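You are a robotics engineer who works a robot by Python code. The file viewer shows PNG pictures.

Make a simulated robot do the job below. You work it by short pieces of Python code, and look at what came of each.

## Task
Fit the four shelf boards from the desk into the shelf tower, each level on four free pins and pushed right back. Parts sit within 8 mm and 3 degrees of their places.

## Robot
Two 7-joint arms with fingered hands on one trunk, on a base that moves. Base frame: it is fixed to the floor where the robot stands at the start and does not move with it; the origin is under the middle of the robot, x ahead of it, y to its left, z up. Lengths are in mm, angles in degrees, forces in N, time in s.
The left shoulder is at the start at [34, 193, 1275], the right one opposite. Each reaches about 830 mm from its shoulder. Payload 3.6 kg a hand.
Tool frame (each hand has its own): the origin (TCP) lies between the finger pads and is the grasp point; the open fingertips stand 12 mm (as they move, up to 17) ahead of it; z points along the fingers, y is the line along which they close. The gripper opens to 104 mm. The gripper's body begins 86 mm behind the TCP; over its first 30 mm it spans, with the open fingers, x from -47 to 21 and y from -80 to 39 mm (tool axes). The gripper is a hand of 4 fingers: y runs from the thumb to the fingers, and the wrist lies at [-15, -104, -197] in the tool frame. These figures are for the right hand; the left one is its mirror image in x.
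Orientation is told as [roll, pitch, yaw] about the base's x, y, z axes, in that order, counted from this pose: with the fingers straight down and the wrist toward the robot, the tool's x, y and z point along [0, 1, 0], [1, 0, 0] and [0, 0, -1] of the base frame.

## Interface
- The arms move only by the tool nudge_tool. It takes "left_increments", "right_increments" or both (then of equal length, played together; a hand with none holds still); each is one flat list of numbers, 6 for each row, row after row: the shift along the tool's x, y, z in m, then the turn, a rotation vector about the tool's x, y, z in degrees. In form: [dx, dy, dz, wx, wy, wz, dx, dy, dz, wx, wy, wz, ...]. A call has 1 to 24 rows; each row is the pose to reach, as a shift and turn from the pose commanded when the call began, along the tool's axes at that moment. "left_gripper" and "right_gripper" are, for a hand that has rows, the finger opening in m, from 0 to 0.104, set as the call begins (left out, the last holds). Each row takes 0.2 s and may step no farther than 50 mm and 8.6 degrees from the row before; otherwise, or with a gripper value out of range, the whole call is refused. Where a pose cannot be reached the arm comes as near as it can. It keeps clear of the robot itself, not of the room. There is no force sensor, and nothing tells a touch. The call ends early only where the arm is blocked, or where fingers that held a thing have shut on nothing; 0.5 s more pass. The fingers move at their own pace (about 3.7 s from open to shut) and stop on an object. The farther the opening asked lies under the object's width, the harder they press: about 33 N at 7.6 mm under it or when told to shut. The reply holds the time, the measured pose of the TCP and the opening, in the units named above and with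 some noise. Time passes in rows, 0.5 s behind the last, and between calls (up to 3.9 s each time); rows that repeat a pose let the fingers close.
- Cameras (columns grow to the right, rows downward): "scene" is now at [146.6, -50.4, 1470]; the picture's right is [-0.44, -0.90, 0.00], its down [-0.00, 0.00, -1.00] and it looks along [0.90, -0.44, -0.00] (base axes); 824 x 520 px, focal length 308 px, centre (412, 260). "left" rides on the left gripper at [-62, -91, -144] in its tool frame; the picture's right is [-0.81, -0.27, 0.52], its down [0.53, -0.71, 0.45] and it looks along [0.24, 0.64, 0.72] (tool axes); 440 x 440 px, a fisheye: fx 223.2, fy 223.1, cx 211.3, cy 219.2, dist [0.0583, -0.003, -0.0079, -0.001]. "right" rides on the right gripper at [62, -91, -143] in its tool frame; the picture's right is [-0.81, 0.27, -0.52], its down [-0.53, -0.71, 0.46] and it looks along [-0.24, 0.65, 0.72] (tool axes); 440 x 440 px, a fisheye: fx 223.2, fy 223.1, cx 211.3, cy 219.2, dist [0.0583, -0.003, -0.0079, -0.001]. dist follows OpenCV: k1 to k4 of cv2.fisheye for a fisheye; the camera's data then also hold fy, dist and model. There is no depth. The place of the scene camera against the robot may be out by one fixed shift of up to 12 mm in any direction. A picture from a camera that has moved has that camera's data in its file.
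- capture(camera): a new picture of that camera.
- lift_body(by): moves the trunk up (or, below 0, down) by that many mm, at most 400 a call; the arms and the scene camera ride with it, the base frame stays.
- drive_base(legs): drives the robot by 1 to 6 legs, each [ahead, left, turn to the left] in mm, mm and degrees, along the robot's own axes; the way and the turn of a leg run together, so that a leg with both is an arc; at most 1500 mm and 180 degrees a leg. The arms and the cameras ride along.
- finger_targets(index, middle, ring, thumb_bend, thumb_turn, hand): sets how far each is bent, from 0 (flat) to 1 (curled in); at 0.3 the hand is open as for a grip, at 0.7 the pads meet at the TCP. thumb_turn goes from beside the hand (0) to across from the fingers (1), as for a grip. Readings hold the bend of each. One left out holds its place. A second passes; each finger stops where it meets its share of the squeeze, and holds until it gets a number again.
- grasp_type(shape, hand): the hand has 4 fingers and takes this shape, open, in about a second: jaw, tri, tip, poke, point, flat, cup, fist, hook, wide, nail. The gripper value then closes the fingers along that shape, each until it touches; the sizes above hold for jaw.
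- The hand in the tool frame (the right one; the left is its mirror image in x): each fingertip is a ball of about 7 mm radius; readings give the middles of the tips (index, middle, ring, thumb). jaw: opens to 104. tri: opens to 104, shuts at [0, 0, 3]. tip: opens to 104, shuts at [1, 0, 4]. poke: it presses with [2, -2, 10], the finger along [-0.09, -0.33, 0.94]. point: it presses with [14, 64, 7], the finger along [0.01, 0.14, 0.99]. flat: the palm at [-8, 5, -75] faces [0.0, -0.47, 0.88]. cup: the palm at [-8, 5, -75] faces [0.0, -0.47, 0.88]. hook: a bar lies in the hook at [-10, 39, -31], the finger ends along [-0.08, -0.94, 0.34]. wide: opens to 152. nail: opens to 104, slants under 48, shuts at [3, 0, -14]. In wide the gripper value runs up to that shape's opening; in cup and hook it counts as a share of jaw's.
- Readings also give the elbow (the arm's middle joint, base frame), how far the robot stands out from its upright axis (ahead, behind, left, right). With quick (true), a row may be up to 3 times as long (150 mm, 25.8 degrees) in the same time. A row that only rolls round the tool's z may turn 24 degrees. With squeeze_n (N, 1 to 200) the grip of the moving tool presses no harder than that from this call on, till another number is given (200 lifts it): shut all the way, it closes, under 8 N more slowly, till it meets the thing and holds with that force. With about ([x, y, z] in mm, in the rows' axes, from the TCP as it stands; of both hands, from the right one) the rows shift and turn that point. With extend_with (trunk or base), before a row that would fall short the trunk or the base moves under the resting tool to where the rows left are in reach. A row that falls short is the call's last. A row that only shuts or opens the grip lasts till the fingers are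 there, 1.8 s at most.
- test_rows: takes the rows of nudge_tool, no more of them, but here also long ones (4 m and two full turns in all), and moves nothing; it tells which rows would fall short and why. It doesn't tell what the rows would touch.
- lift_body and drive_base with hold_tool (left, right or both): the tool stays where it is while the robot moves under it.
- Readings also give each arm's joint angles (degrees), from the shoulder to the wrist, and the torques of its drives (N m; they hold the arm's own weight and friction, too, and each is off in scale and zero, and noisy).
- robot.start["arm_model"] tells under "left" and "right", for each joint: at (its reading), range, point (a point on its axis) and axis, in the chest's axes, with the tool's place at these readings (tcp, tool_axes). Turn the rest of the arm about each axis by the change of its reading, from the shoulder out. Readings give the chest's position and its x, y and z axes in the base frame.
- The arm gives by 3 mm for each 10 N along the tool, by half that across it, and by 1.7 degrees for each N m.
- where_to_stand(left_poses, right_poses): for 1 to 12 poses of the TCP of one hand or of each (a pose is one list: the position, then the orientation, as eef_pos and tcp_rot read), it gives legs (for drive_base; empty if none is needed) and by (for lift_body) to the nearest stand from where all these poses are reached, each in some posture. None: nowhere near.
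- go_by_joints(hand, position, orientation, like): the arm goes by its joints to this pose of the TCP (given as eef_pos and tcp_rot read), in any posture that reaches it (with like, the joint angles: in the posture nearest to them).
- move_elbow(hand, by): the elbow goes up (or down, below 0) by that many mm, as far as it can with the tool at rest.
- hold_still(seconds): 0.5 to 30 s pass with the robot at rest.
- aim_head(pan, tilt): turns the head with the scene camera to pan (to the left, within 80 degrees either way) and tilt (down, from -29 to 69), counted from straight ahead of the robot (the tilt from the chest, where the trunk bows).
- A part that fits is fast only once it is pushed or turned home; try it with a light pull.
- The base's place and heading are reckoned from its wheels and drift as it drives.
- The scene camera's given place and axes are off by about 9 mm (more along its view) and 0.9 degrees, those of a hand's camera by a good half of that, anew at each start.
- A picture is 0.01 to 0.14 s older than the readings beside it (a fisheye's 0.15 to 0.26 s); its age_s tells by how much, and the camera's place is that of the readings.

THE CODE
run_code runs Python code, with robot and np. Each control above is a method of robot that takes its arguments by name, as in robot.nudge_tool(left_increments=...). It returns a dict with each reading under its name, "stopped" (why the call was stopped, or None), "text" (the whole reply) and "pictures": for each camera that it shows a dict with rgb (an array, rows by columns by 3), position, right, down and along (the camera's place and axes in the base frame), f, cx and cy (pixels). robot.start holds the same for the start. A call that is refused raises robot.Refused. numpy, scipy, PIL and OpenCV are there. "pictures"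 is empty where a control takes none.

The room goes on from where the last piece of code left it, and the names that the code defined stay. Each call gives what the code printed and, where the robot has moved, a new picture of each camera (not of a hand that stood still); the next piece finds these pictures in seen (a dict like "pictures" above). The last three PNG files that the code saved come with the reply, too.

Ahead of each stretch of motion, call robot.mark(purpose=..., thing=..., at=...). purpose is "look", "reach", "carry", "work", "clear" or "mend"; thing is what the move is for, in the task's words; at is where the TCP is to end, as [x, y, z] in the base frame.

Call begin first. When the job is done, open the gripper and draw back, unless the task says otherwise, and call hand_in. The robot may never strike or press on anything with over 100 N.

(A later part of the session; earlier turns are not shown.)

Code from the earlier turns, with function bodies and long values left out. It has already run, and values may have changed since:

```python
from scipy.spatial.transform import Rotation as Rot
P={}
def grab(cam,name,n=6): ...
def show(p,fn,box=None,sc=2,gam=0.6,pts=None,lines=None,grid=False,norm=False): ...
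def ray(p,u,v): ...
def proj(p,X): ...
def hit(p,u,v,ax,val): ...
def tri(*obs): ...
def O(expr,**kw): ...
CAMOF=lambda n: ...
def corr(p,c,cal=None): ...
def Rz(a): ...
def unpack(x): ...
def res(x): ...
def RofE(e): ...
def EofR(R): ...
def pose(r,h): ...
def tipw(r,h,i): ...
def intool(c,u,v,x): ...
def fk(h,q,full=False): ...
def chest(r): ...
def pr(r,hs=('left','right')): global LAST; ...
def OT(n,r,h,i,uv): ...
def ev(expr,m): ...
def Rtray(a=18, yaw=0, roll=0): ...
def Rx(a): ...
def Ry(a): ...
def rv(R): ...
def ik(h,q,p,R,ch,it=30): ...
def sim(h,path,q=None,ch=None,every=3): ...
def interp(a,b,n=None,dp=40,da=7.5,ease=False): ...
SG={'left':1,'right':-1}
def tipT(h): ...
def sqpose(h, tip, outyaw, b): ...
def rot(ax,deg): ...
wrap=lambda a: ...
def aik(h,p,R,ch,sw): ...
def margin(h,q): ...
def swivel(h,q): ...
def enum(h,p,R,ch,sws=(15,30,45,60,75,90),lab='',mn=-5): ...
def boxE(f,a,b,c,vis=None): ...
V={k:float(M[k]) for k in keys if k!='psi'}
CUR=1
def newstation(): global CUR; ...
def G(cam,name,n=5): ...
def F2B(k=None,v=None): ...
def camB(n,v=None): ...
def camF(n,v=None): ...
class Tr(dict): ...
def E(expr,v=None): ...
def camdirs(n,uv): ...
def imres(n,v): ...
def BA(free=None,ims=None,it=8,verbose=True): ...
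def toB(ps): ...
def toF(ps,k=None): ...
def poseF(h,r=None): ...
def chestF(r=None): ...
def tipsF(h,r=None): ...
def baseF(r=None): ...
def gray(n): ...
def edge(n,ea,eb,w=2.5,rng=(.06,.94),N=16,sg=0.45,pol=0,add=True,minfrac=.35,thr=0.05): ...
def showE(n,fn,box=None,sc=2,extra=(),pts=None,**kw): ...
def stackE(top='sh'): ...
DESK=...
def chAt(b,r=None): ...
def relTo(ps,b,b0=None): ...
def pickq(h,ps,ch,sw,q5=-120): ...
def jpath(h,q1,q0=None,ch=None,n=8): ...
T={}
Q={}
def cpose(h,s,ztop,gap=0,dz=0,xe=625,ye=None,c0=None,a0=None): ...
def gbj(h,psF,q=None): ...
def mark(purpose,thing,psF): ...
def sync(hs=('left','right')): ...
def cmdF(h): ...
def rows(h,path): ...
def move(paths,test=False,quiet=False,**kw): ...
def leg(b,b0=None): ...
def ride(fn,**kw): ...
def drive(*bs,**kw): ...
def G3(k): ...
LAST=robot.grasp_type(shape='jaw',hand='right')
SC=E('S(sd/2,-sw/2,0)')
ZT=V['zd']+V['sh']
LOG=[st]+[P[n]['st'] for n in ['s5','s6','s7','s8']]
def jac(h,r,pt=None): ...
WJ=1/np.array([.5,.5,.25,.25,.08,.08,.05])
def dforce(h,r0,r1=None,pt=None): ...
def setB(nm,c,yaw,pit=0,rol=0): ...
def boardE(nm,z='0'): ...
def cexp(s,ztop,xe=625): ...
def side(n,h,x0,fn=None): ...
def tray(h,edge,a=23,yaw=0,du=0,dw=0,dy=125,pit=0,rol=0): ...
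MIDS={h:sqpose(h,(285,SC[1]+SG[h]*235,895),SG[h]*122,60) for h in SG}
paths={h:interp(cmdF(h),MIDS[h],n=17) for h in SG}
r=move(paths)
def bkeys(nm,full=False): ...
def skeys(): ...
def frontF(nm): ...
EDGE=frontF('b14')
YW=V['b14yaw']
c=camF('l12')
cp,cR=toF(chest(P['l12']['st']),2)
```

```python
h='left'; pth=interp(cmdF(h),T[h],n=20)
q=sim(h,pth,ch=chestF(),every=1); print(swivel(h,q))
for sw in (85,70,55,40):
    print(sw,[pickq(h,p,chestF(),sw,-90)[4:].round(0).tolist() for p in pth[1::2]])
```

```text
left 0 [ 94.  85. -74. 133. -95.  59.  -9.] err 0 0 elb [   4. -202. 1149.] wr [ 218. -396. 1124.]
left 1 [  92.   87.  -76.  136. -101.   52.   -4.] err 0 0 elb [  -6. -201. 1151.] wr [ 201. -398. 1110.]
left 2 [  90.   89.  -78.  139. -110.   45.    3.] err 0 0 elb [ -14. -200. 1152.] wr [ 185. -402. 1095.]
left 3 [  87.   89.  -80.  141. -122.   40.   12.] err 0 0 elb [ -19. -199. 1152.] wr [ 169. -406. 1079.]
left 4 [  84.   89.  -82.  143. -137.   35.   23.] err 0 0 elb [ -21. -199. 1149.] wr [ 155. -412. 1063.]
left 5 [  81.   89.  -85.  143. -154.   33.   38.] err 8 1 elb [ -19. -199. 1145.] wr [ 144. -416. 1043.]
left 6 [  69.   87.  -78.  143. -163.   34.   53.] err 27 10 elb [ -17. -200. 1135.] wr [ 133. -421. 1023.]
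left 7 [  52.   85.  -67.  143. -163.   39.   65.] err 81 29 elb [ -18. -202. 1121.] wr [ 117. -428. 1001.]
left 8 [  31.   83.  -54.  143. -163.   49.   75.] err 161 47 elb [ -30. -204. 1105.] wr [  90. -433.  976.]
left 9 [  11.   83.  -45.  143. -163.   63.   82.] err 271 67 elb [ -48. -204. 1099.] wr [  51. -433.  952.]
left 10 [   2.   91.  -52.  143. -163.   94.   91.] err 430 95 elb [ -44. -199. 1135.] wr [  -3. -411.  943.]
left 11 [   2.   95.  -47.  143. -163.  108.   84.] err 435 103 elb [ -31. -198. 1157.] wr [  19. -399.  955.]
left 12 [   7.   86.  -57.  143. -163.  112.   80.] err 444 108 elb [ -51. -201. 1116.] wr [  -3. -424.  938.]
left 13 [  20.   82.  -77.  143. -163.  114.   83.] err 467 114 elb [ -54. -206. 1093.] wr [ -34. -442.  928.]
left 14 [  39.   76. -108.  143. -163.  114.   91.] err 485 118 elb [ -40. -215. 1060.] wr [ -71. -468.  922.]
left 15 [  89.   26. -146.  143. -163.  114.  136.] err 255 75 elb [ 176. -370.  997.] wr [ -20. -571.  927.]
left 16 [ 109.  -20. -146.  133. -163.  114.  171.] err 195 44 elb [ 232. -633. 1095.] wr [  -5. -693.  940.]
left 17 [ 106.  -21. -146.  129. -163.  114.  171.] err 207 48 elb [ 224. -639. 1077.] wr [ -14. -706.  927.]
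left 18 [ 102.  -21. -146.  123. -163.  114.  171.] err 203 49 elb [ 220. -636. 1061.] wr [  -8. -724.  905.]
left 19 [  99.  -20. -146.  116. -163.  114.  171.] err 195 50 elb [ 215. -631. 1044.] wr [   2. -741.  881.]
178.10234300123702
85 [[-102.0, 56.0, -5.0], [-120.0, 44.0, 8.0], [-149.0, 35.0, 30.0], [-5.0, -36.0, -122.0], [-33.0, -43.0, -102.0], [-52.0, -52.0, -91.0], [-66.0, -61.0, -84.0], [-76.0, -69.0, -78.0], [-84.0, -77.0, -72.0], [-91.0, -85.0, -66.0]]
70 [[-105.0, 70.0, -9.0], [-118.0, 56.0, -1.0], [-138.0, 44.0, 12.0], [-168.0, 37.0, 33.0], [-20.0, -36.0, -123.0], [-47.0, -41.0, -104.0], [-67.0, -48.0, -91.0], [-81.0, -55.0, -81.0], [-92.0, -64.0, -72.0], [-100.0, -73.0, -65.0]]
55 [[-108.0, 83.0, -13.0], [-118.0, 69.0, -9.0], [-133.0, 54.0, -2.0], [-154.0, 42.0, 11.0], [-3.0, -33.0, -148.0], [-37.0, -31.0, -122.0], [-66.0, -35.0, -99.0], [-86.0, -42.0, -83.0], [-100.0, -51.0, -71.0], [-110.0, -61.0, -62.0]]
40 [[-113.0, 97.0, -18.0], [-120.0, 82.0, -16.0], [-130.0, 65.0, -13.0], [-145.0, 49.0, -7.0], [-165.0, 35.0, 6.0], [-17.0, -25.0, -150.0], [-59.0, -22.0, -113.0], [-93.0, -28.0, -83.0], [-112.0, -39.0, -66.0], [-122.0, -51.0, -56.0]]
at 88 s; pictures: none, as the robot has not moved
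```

```python
def trygbj(h,cands):
    for lab,ps,q in cands:
        try: gbj(h,ps,q); print('OK',lab); sync([h]); LOG.append(LAST); return True
        except robot.Refused as e: print(lab,q.round(0),e)
    return False
h='left'; C=[]
for du,dw,dy,a,sw in [(-125,8,150,45,40),(-150,10,170,45,40),(-150,10,200,60,35),(-170,30,220,60,30)]:
    ps=tray(h,EDGE,a=a,du=du,dw=dw,dy=dy,yaw=YW); C.append(((du,dw,dy,a,sw),ps,pickq(h,ps,chestF(),sw)))
    print(C[-1][0],C[-1][2].round(0))
ok=trygbj(h,C[:2])
```

```text
(-125, 8, 150, 45, 40) [   6.   24.  -34.  112. -107.  -44.  -67.]
(-150, 10, 170, 45, 40) [  -0.   27.  -32.  115. -111.  -44.  -63.]
(-150, 10, 200, 60, 35) [ -7.  28. -22. 128. -78. -34. -90.]
(-170, 30, 220, 60, 30) [-16.  27. -14. 134. -77. -28. -91.]
(-125, 8, 150, 45, 40) [   6.   24.  -34.  112. -107.  -44.  -67.] it found no way there; nothing moved
(-150, 10, 170, 45, 40) [  -0.   27.  -32.  115. -111.  -44.  -63.] it found no way there; nothing moved
at 90 s; pictures: scene
```

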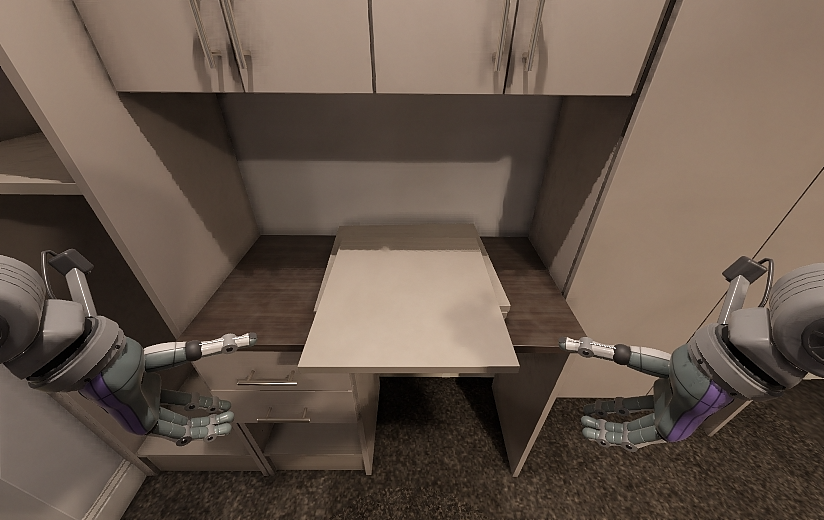

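```python
h='left'
C=[(sw,T[h],pickq(h,T[h],chestF(),sw)) for sw in (25,55,70,85)]
ok=trygbj(h,C)
if not ok:
    h='right'; T[h]=tray(h,EDGE,a=36,du=-122,dw=8,yaw=YW)
    ok=trygbj(h,[(sw,T[h],pickq(h,T[h],chestF(),sw)) for sw in (40,60)])
```

```text
25 [   4.   10.  -26.  103. -139.  -41.  -45.] it found no way there; nothing moved
55 [  19.   28.  -51.  103. -110.  -61.  -62.] it found no way there; nothing moved
70 [  30.   34.  -66.  103. -100.  -73.  -65.] it found no way there; nothing moved
85 [ 43.  36. -84. 103. -91. -85. -66.] it found no way there; nothing moved
40 [  10.   21.  -36.  103. -122.  -50.  -54.] it found no way there; nothing moved
60 [  22.   32.  -55.  103. -106.  -64.  -62.] it found no way there; nothing moved
at 93 s; pictures: scene
```

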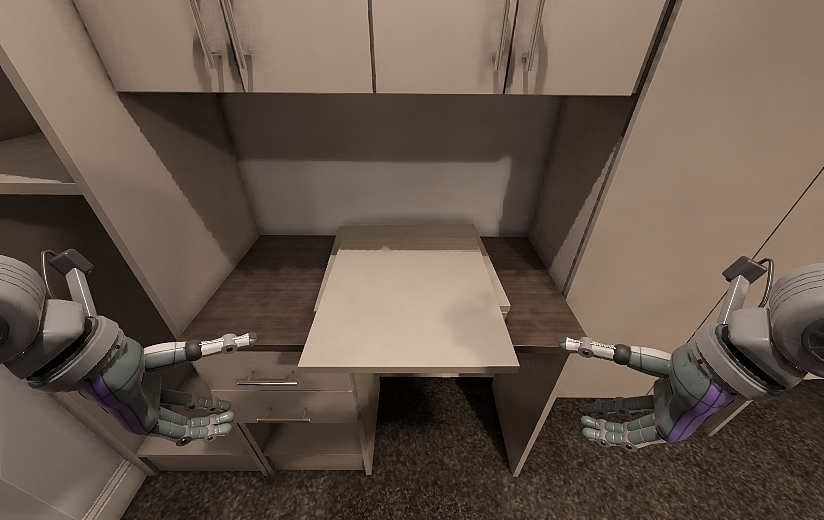

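```python
for n in ['s8','s9','s10','s11','s12','s13','s14']:
    print(n,[round(swivel(h,P[n]['st'][h+'_joint angles']),1) for h in SG])
r0=P['s13']['st']
for h in SG:
    pth=interp(toF(pose(r0,h)),MIDS[h],n=17); q=sim(h,pth,q=r0[h+'_joint angles'],ch=chestF(),every=100); print(swivel(h,q),LAST[h+'_joint angles'])
r0=P['s9']['st']
for h in SG:
    pth=[cpose(h,s,ZT,gap=-5) for s in np.linspace(0,1,25)]; q=sim(h,pth,q=r0[h+'_joint angles'],ch=toF(chest(r0),2),every=100); print(swivel(h,q),P['s11']['st'][h+'_joint angles'])
```

```text
s8 [np.float64(77.4), np.float64(77.5)]
s9 [np.float64(77.8), np.float64(77.8)]
s10 [np.float64(82.0), np.float64(79.3)]
s11 [np.float64(84.6), np.float64(83.9)]
s12 [np.float64(77.3), np.float64(86.3)]
s13 [np.float64(77.3), np.float64(86.3)]
s14 [np.float64(87.6), np.float64(87.8)]
left 0 [102.   6. -81. 113. -89.  98. 103.] err 0 0 elb [ 253. -506. 1078.] wr [ 213. -787. 1134.]
left 16 [ 95.  83. -71. 130. -90.  66. -12.] err 0 0 elb [  14. -204. 1147.] wr [ 232. -393. 1137.]
87.59518672064208 [96.6, 82.5, -72.7, 129.5, -89.9, 65.9, -12.5]
right 0 [ 114.   11.  -86.   47. -104.   76. -136.] err 0 0 elb [ 263. -928. 1140.] wr [ 514. -783. 1132.]
right 16 [ 98.  84. -74. 130. -90.  65. -13.] err 0 0 elb [   12. -1203.  1150.] wr [  232. -1015.  1137.]
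88.22514934202688 [95.3, 83.6, -71.6, 129.9, -89.8, 65.6, -12.8]
left 0 [ 100.   35.  -75.   82. -108.   94.  -44.] err 0 0 elb [ 466. -324. 1085.] wr [ 689. -509. 1088.]
left 24 [  84.    1.  -74.  102. -105.  109.   96.] err 0 0 elb [ 467. -502.  992.] wr [ 490. -779. 1075.]
66.50433099435682 [97.1, 2.9, -86.2, 101.1, -91.9, 94.5, 97.4]
right 0 [ 103.   35.  -75.   65. -105.   90.  -62.] err 0 0 elb [  468. -1022.  1097.] wr [ 735. -911. 1089.]
right 24 [ 107.    9.  -83.   46. -112.   72. -141.] err 0 0 elb [ 512. -886. 1104.] wr [ 760. -739. 1075.]
83.27534133723309 [106.7, 11.5, -83.9, 50.6, -112.8, 71.4, -139.1]
at 93 s; pictures: none, as the robot has not moved
```

```python
def Jq(h,q):
    pp,RR,pts,axs=fk(h,q,True); return np.r_[np.cross(axs,pp-pts).T/300,axs.T]
def fkF(h,q,ch=None):
    ch=ch or chestF(); pp,RR=fk(h,q); return ch[0]+ch[1]@pp,ch[1]@RR
HP=np.array([[6,59,4],[-28,59,0],[0,-60,2],[13,35,-75],[-40,35,-75],[-11,68,-38],[62,-91,-143],[-15,-104,-197],[-15,-70,-153]],float); HR=np.array([8,8,9,12,12,9,25,55,42.])
def hpts(h,ps): return ps[0]+(HP*[-SG[h],1,1])@ps[1].T
def clear(h,ps,boxes):
    X=hpts(h,ps); return min((np.linalg.norm(np.maximum(0,np.maximum(np.array(lo)-X,X-np.array(hi))),axis=1)-HR).min() for lo,hi in boxes)
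BOX=[((406,-900,818),(842,-510,838)),((514,-1105,0),(990,-190,762)),((565,-930,760),(960,-485,819))]
def jtraj(h,q0,vias,n=30):
    q=np.array(q0,float); out=[q.copy()]; prev=q.copy()
    for v in vias:
        for i in range(n):
            J=Jq(h,q); nn=np.linalg.svd(J)[2][-1]; dq=(v-prev)/n; dq=dq-nn*(nn@dq); q=q+dq; out.append(q.copy())
        prev=v
    return out
def simq(h,path,q,ch):
    out=[]
    for ps in path:
        q,ep,er,pts=ik(h,q,*ps,ch); out.append((q,ep))
    return out
def dense(start,path,k=3):
    o=[];a=start
    for b in path: o+=interp(a,b,n=k); a=b
    return o
h='left'; ch=chestF(); q0=np.array(LAST[h+'_joint angles'])
for swe in (40,60,80):
  for mid in (None,[50,60,-45,105,-125,0,-20],[55,70,-55,100,-120,0,-25],[45,50,-40,100,-135,10,-10]):
    qe=pickq(h,T[h],ch,swe); qm=(q0+qe)/2 if mid is None else np.array(mid,float); c=2*qm-(q0+qe)/2
    pth=[fkF(h,(1-s)**2*q0+2*s*(1-s)*c+s*s*qe) for s in np.linspace(0,1,25)[1:]]
    o=simq(h,dense(cmdF(h),pth),q0,ch)
    print(swe,mid,o[-1][0].round(0),'sw %.0f'%swivel(h,o[-1][0]),'err %.0f'%max(x[1] for x in o),'marg %.0f'%min(margin(h,x[0]) for x in o),'clr %.0f'%min(clear(h,p,BOX) for p in pth),'ymin %.0f'%min((hpts(h,p)[:,1]-HR).min()-SC[1] for p in pth))
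```

```text
40 None [   5.   11.  -27.  103. -136.  -42.  -47.] sw 27 err 0 marg 15 clr 21 ymin -30
40 [50, 60, -45, 105, -125, 0, -20] [   1.    2.  -18.  103. -155.  -36.  -32.] sw 13 err 0 marg 8 clr -9 ymin 50
40 [55, 70, -55, 100, -120, 0, -25] [   3.    8.  -24.  103. -142.  -40.  -42.] sw 22 err 0 marg 15 clr -8 ymin 50
40 [45, 50, -40, 100, -135, 10, -10] [  -0.   -1.  -15.  103. -163.  -35.  -26.] sw 9 err 0 marg 1 clr -8 ymin 50
60 None [  13.   22.  -42.  103. -118.  -54.  -58.] sw 45 err 0 marg 15 clr 20 ymin -11
60 [50, 60, -45, 105, -125, 0, -20] [   1.    1.  -18.  103. -156.  -36.  -31.] sw 13 err 0 marg 7 clr -8 ymin 50
60 [55, 70, -55, 100, -120, 0, -25] [   3.    8.  -24.  103. -142.  -40.  -42.] sw 22 err 0 marg 15 clr -8 ymin 50
60 [45, 50, -40, 100, -135, 10, -10] [  -0.   -1.  -15.  103. -162.  -35.  -27.] sw 9 err 0 marg 1 clr -8 ymin 50
80 None [ 31.  34. -68. 103. -99. -74. -66.] sw 72 err 0 marg 15 clr 17 ymin 2
80 [50, 60, -45, 105, -125, 0, -20] [   0.    1.  -17.  103. -157.  -36.  -30.] sw 12 err 0 marg 5 clr 3 ymin 50
80 [55, 70, -55, 100, -120, 0, -25] [   3.    8.  -24.  103. -143.  -40.  -42.] sw 22 err 0 marg 15 clr -8 ymin 50
80 [45, 50, -40, 100, -135, 10, -10] [  -0.   -1.  -15.  103. -162.  -35.  -27.] sw 9 err 0 marg 1 clr -8 ymin 47
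at 93 s; pictures: none, as the robot has not moved
```

```python
from scipy.optimize import minimize
def bez(h,q0,qm,qe,ch,n=24):
    c=2*qm-(q0+qe)/2; return [fkF(h,(1-s)**2*q0+2*s*(1-s)*c+s*s*qe,ch) for s in np.linspace(0,1,n+1)[1:]]
def resample(start,path,n=None,dp=46,da=8.2):
    al=[start]+path; d=[0]+[max(np.linalg.norm(b[0]-a[0])/dp,np.degrees(np.linalg.norm(rv(b[1]@a[1].T)))/da) for a,b in zip(al,al[1:])]; c=np.cumsum(d)
    n=n or int(np.ceil(c[-1])); o=[]
    for s in np.linspace(0,c[-1],n+1)[1:]:
        i=min(np.searchsorted(c,s-1e-9),len(al)-1); f=(s-c[i-1])/max(c[i]-c[i-1],1e-9); a,b=al[i-1],al[i]
        o.append((a[0]+(b[0]-a[0])*f,Rot.from_rotvec(rv(b[1]@a[1].T)*f).as_matrix()@a[1]))
    return o
h='left'; qe=pickq(h,T[h],ch,45)
def score(qm,v=False):
    pth=bez(h,q0,qm,qe,ch); o=simq(h,dense(cmdF(h),pth,2),q0,ch); sw=swivel(h,o[-1][0]); clr=min(clear(h,p,BOX) for p in pth); ym=min((hpts(h,p)[:,1]-HR).min()-SC[1] for p in pth); n=len(resample(cmdF(h),pth))
    mg=min(margin(h,x[0]) for x in o)
    if v: print(qm.round(0),o[-1][0].round(0),sw,clr,ym,n,mg)
    return -min(clr,45)-min(ym,45)+abs(sw-40)*.7+2*n-3*min(mg,12)
rs=minimize(score,np.array([48,68,-55,112,-115,1,-28.]),method='Nelder-Mead',options=dict(maxfev=250)); score(rs.x,True); QM=rs.x
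paths={}
for h in SG:
    pth=bez(h,np.array(LAST[h+'_joint angles']),QM,pickq(h,T[h],ch,45),ch); paths[h]=pth
n=max(len(resample(cmdF(h),paths[h])) for h in SG); paths={h:resample(cmdF(h),paths[h],n=min(24,n+2)) for h in SG}
move(paths,test=True)
for h in SG: sim(h,paths[h],ch=ch)
```

```text
[ 42.  71. -63. 116. -97.   1. -31.] [  10.   19.  -37.  103. -122.  -51.  -56.] 40.00029774998718 54.41631792941746 49.7893186800959 14 14.812971039676995
every row is in reach
left fingertips at the last pose, as now bent (base frame): [[345.0, -566.0, 843.0], [346.0, -583.0, 843.0], [345.0, -599.0, 840.0], [250.0, -574.0, 911.0]]
right fingertips at the last pose, as now bent (base frame): [[350.0, -828.0, 844.0], [352.0, -811.0, 844.0], [349.0, -795.0, 840.0], [255.0, -825.0, 911.0]]
left 0 [ 91.  83. -77. 127. -90.  54. -15.] err 0 0 elb [  11. -204. 1140.] wr [ 233. -383. 1088.]
left 3 [ 73.  79. -88. 120. -93.  14. -23.] err 0 0 elb [  15. -211. 1101.] wr [ 189. -378.  941.]
left 6 [  31.   64.  -54.  114. -105.   -6.  -30.] err 0 0 elb [ -25. -240. 1009.] wr [ 142. -418.  854.]
left 9 [  21.   50.  -49.  110. -109.  -24.  -41.] err 0 0 elb [ -58. -285.  947.] wr [ 110. -475.  806.]
left 12 [  16.   37.  -46.  106. -113.  -40.  -50.] err 0 0 elb [ -84. -342.  903.] wr [  92. -537.  782.]
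left 15 [  14.   23.  -43.  103. -116.  -55.  -59.] err 0 0 elb [-104. -406.  874.] wr [  89. -600.  777.]
right 0 [ 90.  84. -76. 128. -90.  54. -15.] err 0 0 elb [   10. -1203.  1141.] wr [  232. -1025.  1088.]
right 3 [ 73.  79. -87. 120. -93.  14. -23.] err 0 0 elb [   17. -1196.  1101.] wr [  190. -1028.   942.]
right 6 [  33.   65.  -57.  114. -102.   -6.  -32.] err 0 0 elb [  -18. -1169.  1013.] wr [ 145. -989.  855.]
right 9 [  24.   52.  -53.  110. -106.  -26.  -42.] err 0 0 elb [  -45. -1128.   954.] wr [ 112. -935.  807.]
right 12 [  19.   40.  -50.  106. -109.  -43.  -51.] err 0 0 elb [  -69. -1078.   910.] wr [  95. -876.  784.]
right 15 [  16.   28.  -47.  103. -112.  -58.  -59.] err 0 0 elb [  -88. -1022.   880.] wr [  91. -819.  777.]
at 95 s; pictures: scene
```

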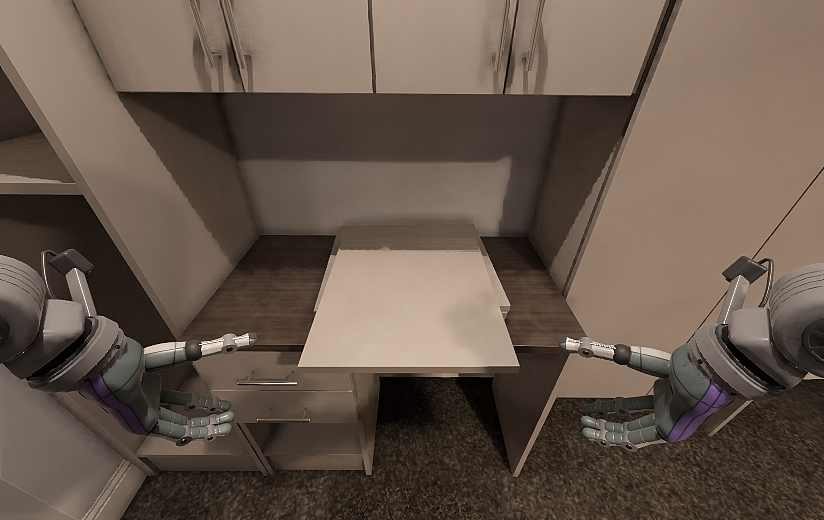

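```python
mark('reach','top shelf board (front edge)',tray('left',EDGE))
FLIP={h:list(paths[h]) for h in SG}; FLIPB=baseF()
r=move(paths); LOG.append(r)
if not r['stopped']:
    for h in SG: LAST=robot.finger_targets(index=0,middle=0,ring=0,thumb_bend=1.0,hand=h)
    pr(LAST)
G3(15); showE('s15','a.png',box=(250,300,570,520),sc=5,extra=boardE('b14'))
```

```text
left [296.8, -573.1, 874.3] [-179.8, 36.2, 1.7] w 99.4 jaw [0.3, 0.3, 0.3, 0.33, 0.97] [[-5.9, 57.7, 2.7], [11.4, 58.9, 3.8], [26.8, 59.3, 0.1], [-0.1, -59.2, 2.1]]
   q [13.0, 22.7, -41.8, 102.9, -117.1, -54.1, -58.5] tau [3.24, 1.47, 0.28, 6.77, -0.69, -0.6, -0.05] elb [-103.2, -406.3, 873.2]
right [302.6, -823.7, 876.1] [-179.6, 36.1, 1.7] w 95.8 jaw [0.31, 0.3, 0.3, 0.35, 0.97] [[5.4, 56.1, 3.4], [-11.2, 58.7, 3.8], [-27.0, 59.9, -0.5], [0.4, -58.7, 1.1]]
   q [5.1, 14.2, -27.9, 103.8, -133.0, -42.8, -46.8] tau [1.28, 0.6, 0.43, 5.55, -0.53, -0.8, 0.01] elb [-131.2, -960.3, 873.7]
t 99.2 trunk [-398.0, 138.0] base [-112.4, -703.9, 1.4] chest [-56.9, -700.9, 1173.0] [0.8788, 0.0201, -0.4768] out [468.0, 260.0, 368.0, 323.0]
   lag left [ 1.5  0.  -0.8] [ 0.2  0.2 -0.1]
   lag right [-0.1 -0.7  0.9] [ 0.3  0.1 -0.2]
left [296.9, -573.2, 874.2] [-179.8, 36.3, 1.6] w 53.4 fingers [0.0, 0.0, 0.0, 1.0, 0.76] [[-11.3, 95.8, -24.0], [10.5, 105.9, -19.6], [32.0, 97.7, -24.1], [-8.7, 28.0, -23.1]]
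   q [13.0, 22.7, -41.8, 102.9, -117.1, -54.0, -58.4] tau [2.56, 1.29, 0.43, 6.84, -0.71, -0.64, -0.12] elb [-103.3, -408.2, 872.1]
right [302.6, -823.6, 875.9] [-179.6, 36.1, 1.9] w 34.1 fingers [0.16, 0.05, 0.0, 1.0, 0.64] [[9.5, 76.1, -5.1], [-9.2, 99.8, -14.6], [-32.5, 98.1, -24.3], [12.5, 36.4, -34.2]]
   q [5.1, 14.3, -27.9, 103.8, -133.0, -42.8, -46.8] tau [1.56, 0.31, 0.7, 5.81, -0.52, -0.79, -0.07] elb [-128.1, -957.2, 874.4]
t 102.0 trunk [-398.0, 138.0] base [-112.4, -703.9, 1.4] chest [-56.9, -700.9, 1173.0] [0.8788, 0.0201, -0.4767] out [492.0, 260.0, 368.0, 323.0]
at 102 s; pictures: scene, right, left, a.png
```

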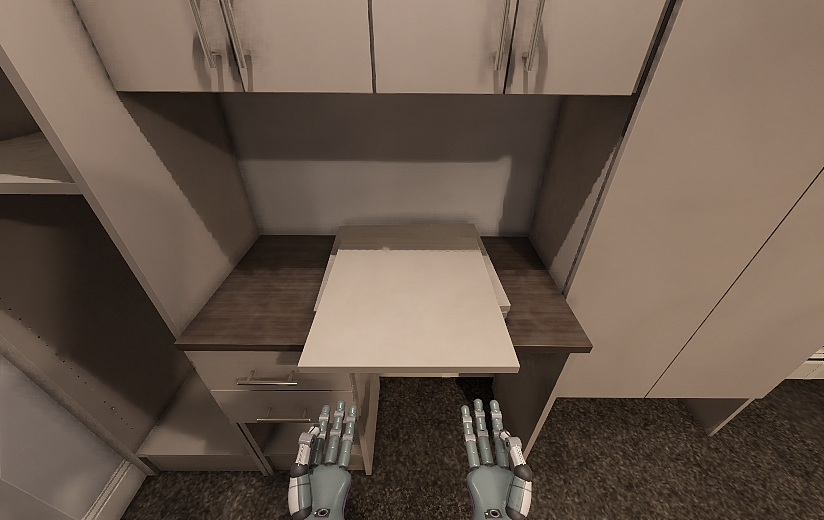

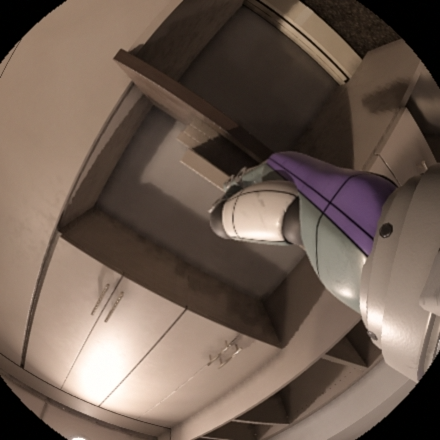

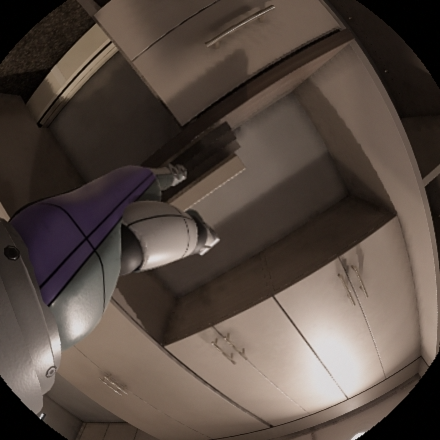

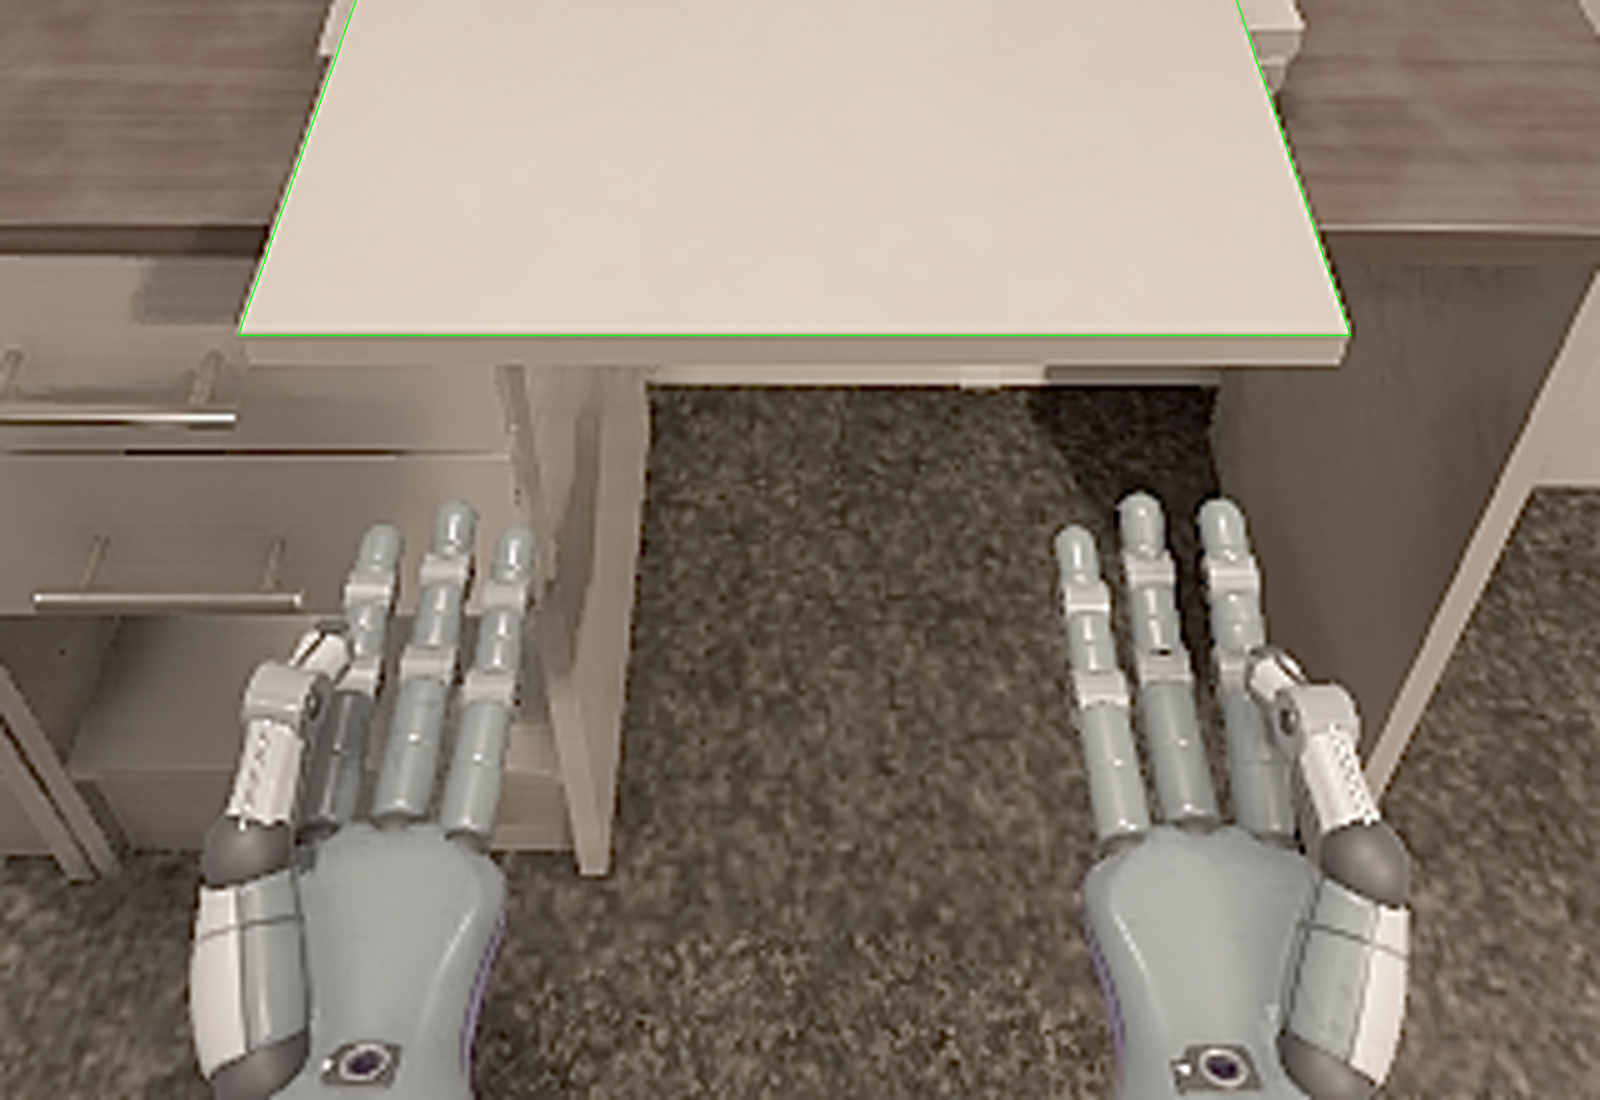

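```python
def uw(h,edge=None,yaw=None):
    edge=EDGE if edge is None else edge; return ((tipsF(h)-edge)@Rz(YW if yaw is None else yaw)).round(1).tolist()
paths={h:[tray(h,EDGE,a=a,du=du,dw=dw,yaw=YW) for a,du,dw in [(36,-120,8),(36,-114,8),(36,-105,9),(35,-92,9),(35,-77,10),(34,-62,11),(34,-48,12),(34,-38,13),(34,-32,13)]] for h in SG}
r=move(paths); LOG.append(r)
for h in SG: print(h,uw(h))
G3(16)
BE=boardE('b14')[:3]+boardE('b14','-19')[:3]
showE('l16','a.png',box=(110,110,310,290),sc=6,extra=BE);showE('r16','b.png',box=(120,110,320,290),sc=6,extra=BE)
```

```text
left [383.7, -570.2, 879.4] [-180.0, 33.9, 1.6] w 54.0 fingers [0.0, 0.0, 0.0, 1.0, 0.77] [[-12.3, 95.9, -24.7], [10.5, 105.9, -19.6], [32.0, 97.7, -24.1], [-8.7, 28.4, -17.8]]
   q [26.5, 18.5, -40.0, 91.2, -115.1, -49.6, -54.3] tau [5.95, 0.46, 1.0, 7.24, -0.57, -0.6, -0.22] elb [-34.2, -429.2, 864.0]
right [392.4, -822.4, 879.1] [-179.6, 34.1, 1.8] w 55.6 fingers [0.0, 0.0, 0.0, 1.0, 0.76] [[10.8, 96.0, -24.7], [-10.7, 105.0, -20.0], [-32.5, 98.1, -24.3], [9.2, 26.1, -15.8]]
   q [21.1, 12.5, -28.8, 91.7, -128.5, -41.2, -45.9] tau [5.38, -0.45, 1.59, 6.11, -0.45, -0.7, -0.09] elb [-48.6, -947.4, 855.7]
t 104.3 trunk [-398.0, 138.0] base [-112.4, -703.9, 1.4] chest [-57.1, -700.9, 1173.8] [0.8794, 0.0201, -0.4758] out [584.0, 260.0, 349.0, 316.0]
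   lag left [-0.5  0.2 -0.8] [ 0.  -0.1 -0.1]
   lag right [ 0.9 -2.1 -1.1] [ 0.3  0.1 -0.1]
left [[37.7, 137.5, -32.2], [48.8, 114.6, -33.5], [39.4, 93.2, -32.7], [-14.5, 133.9, 11.2]]
right [[38.8, -137.6, -32.8], [48.9, -116.1, -33.9], [40.8, -94.3, -33.4], [-14.1, -136.2, 13.7]]
at 104 s; pictures: scene, right, left, a.png, b.png
```

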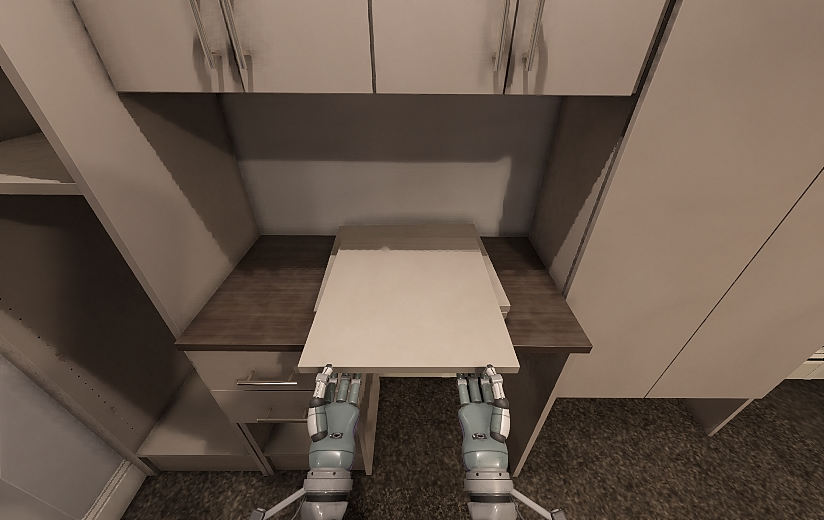

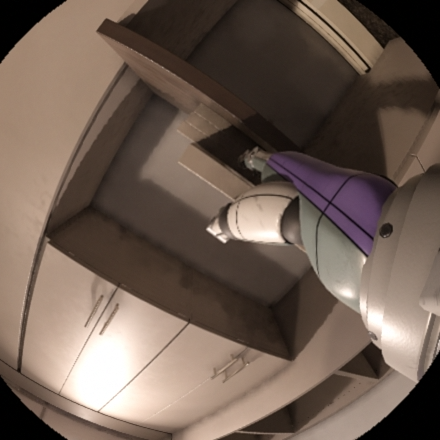

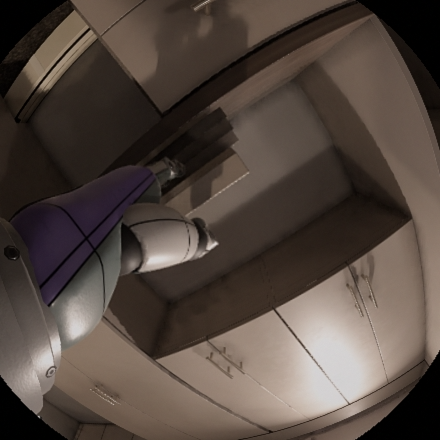

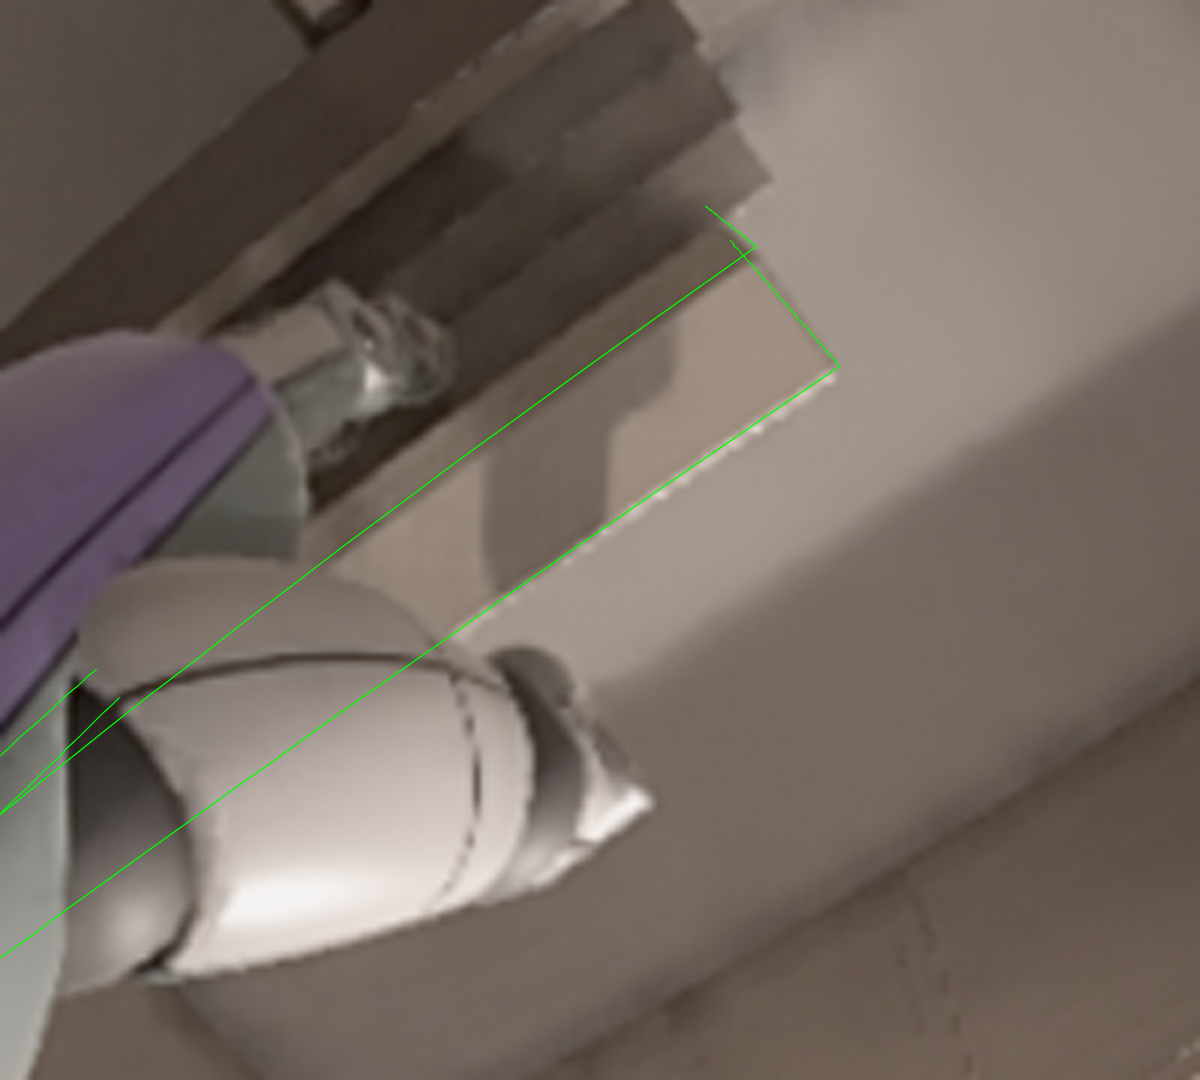

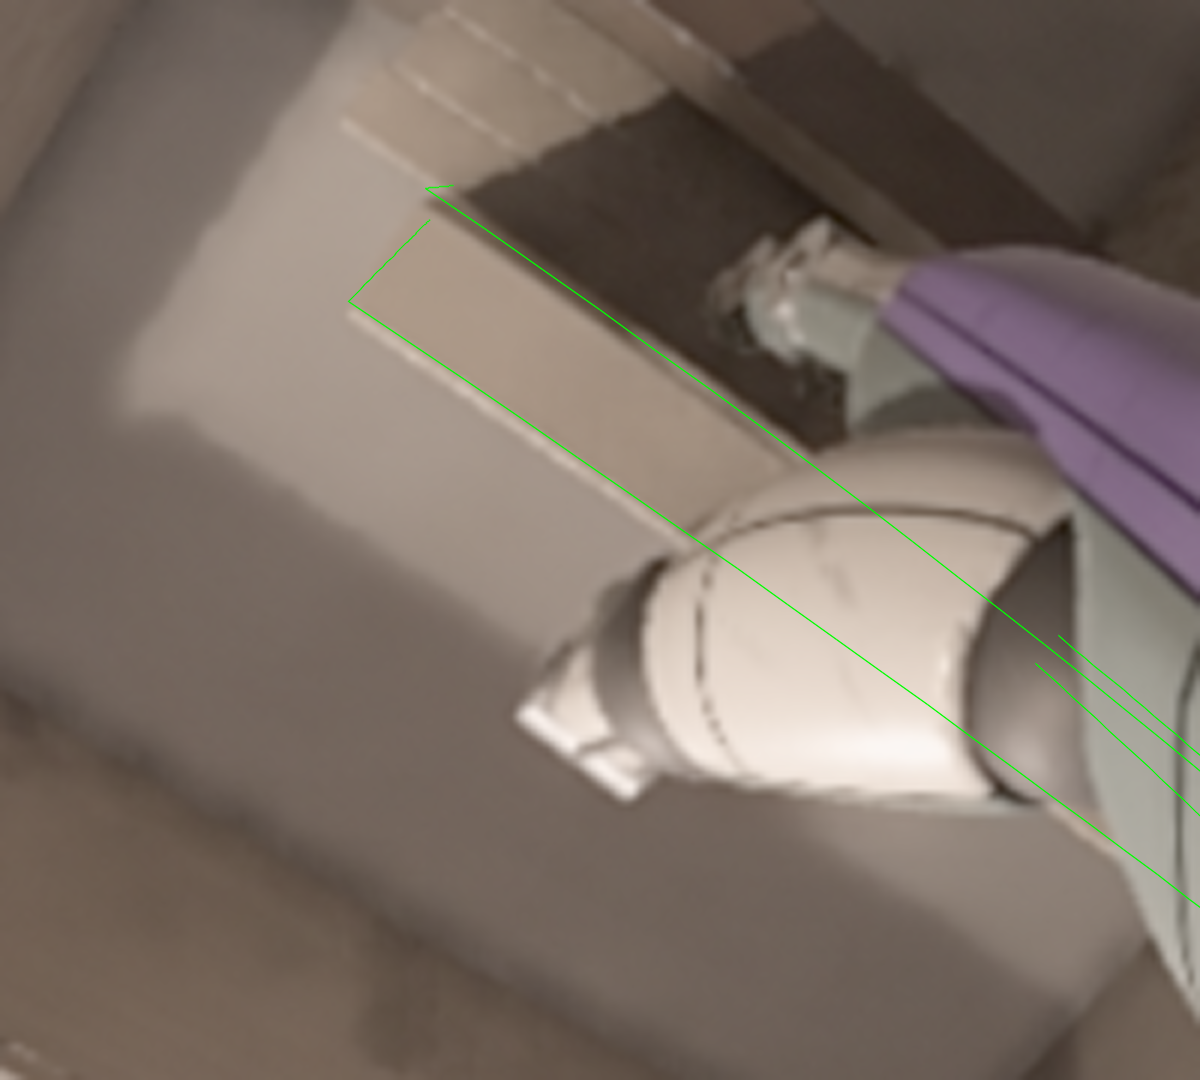

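```python
paths={h:[tray(h,EDGE,a=a,du=du,dw=dw,yaw=YW) for a,du,dw in [(34,-26,15),(34,-16,15.5),(34,-6,15.5),(33,1,15),(31,3,13)]] for h in SG}
r=move(paths); FREE=r; LOG.append(r)
for h in SG: print(h,uw(h))
mark('carry','first shelf board',tray('left',EDGE+[0,0,30]))
paths={h:[tray(h,EDGE,a=a,du=du,dw=dw,yaw=YW) for a,du,dw in [(28,3,10),(25,3,7),(23,3,9),(21,2,14),(19,1,20),(17.5,0,26)]] for h in SG}
r=move(paths)
def dwrench(h,r0,r1=None,pt=(0,13,-27)):
    r1=r1 or LAST; Jv,Jw=jac(h,r1,np.array(pt,float)); d=np.array(r1[h+'_joint torques'])-r0[h+'_joint torques']
    return np.linalg.lstsq(np.c_[Jv.T/1000,Jw.T]*WJ[:,None],d*WJ,rcond=None)[0].round(2)
for h in SG: print(h,uw(h),dwrench(h,FREE))
G3(17)
showE('s17','c.png',box=(250,200,570,480),sc=4,extra=BE)
showE('l17','a.png',box=(110,110,310,290),sc=5,extra=BE);showE('r17','b.png',box=(120,110,320,290),sc=5,extra=BE)
```

```text
left [417.1, -568.3, 880.4] [179.8, 31.1, 1.5] w 53.9 fingers [0.0, 0.0, 0.0, 1.0, 0.77] [[-12.3, 95.9, -24.7], [10.5, 105.9, -19.6], [32.0, 97.7, -24.1], [-8.7, 28.4, -17.8]]
   q [33.3, 16.8, -41.1, 82.8, -117.4, -51.6, -49.0] tau [8.45, -0.18, 0.9, 6.64, -0.57, -0.72, -0.11] elb [-0.2, -436.2, 861.5]
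right [423.1, -819.5, 880.5] [-179.9, 31.1, 2.0] w 53.6 fingers [0.0, 0.0, 0.0, 1.0, 0.75] [[10.8, 96.0, -24.7], [-10.7, 105.0, -20.0], [-32.5, 98.1, -24.3], [8.6, 27.7, -18.8]]
   q [29.5, 13.5, -32.9, 83.4, -127.2, -45.7, -43.0] tau [7.71, 0.43, 1.71, 5.71, -0.56, -0.84, -0.01] elb [-2.2, -952.6, 859.8]
t 105.7 trunk [-398.0, 138.0] base [-112.4, -703.9, 1.4] chest [-56.9, -700.9, 1173.4] [0.879, 0.0201, -0.4763] out [621.0, 260.0, 341.0, 323.0]
   lag left [-0.5  1.2 -0. ] [-0.2  0.1 -0.1]
   lag right [-1.8 -0.1  0.1] [0.1 0.1 0.3]
left [[74.6, 138.2, -27.9], [85.8, 115.4, -28.6], [76.4, 93.9, -28.2], [20.4, 134.8, 12.9]]
right [[73.4, -135.5, -27.8], [83.5, -113.9, -28.4], [75.2, -92.2, -28.5], [18.0, -133.6, 12.5]]
left [409.7, -570.6, 889.3] [-179.7, 19.3, 1.6] w 72.0 fingers [0.0, 0.01, 0.02, 1.0, 0.8] [[-12.4, 98.9, -28.5], [11.6, 104.0, -18.0], [32.8, 95.1, -20.4], [-7.0, 14.1, -7.2]]
   q [39.1, 15.5, -45.5, 71.3, -126.7, -65.3, -38.8] tau [13.21, -0.99, 1.71, 9.0, -1.4, -2.59, -0.1] elb [32.7, -444.3, 868.4]
right [415.3, -819.0, 889.3] [180.0, 19.2, 1.7] w 69.1 fingers [0.03, 0.01, 0.03, 1.0, 0.82] [[13.0, 93.8, -20.8], [-10.8, 105.5, -17.7], [-32.2, 94.8, -21.0], [5.2, 10.3, -5.1]]
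   q [35.7, 13.0, -37.6, 71.8, -134.9, -61.4, -34.0] tau [13.56, -0.67, 2.85, 8.76, -1.34, -2.53, -0.02] elb [30.7, -944.8, 863.3]
t 107.5 trunk [-398.0, 138.0] base [-112.4, -703.9, 1.4] chest [-56.6, -702.2, 1173.7] [0.8786, 0.02, -0.4771] out [627.0, 260.0, 334.0, 321.0]
   lag left [ 2.1 -0.9 -3.9] [ 0.3  1.8 -0.2]
   lag right [ 0.4  0.6 -3.9] [-0.   1.7  0. ]
left [[81.8, 136.5, -7.8], [90.0, 112.5, 0.3], [80.7, 91.3, 0.9], [8.7, 131.1, 40.3]] [ 3.65 -2.63  1.52 -0.57 -2.24  0.81]
right [[77.9, -137.3, 1.2], [90.0, -113.5, 0.3], [78.8, -92.1, 0.7], [4.2, -129.6, 43.5]] [ 6.34  2.62  3.29  0.48 -2.13 -0.68]
at 107 s; pictures: scene, right, left, c.png, a.png, b.png
```

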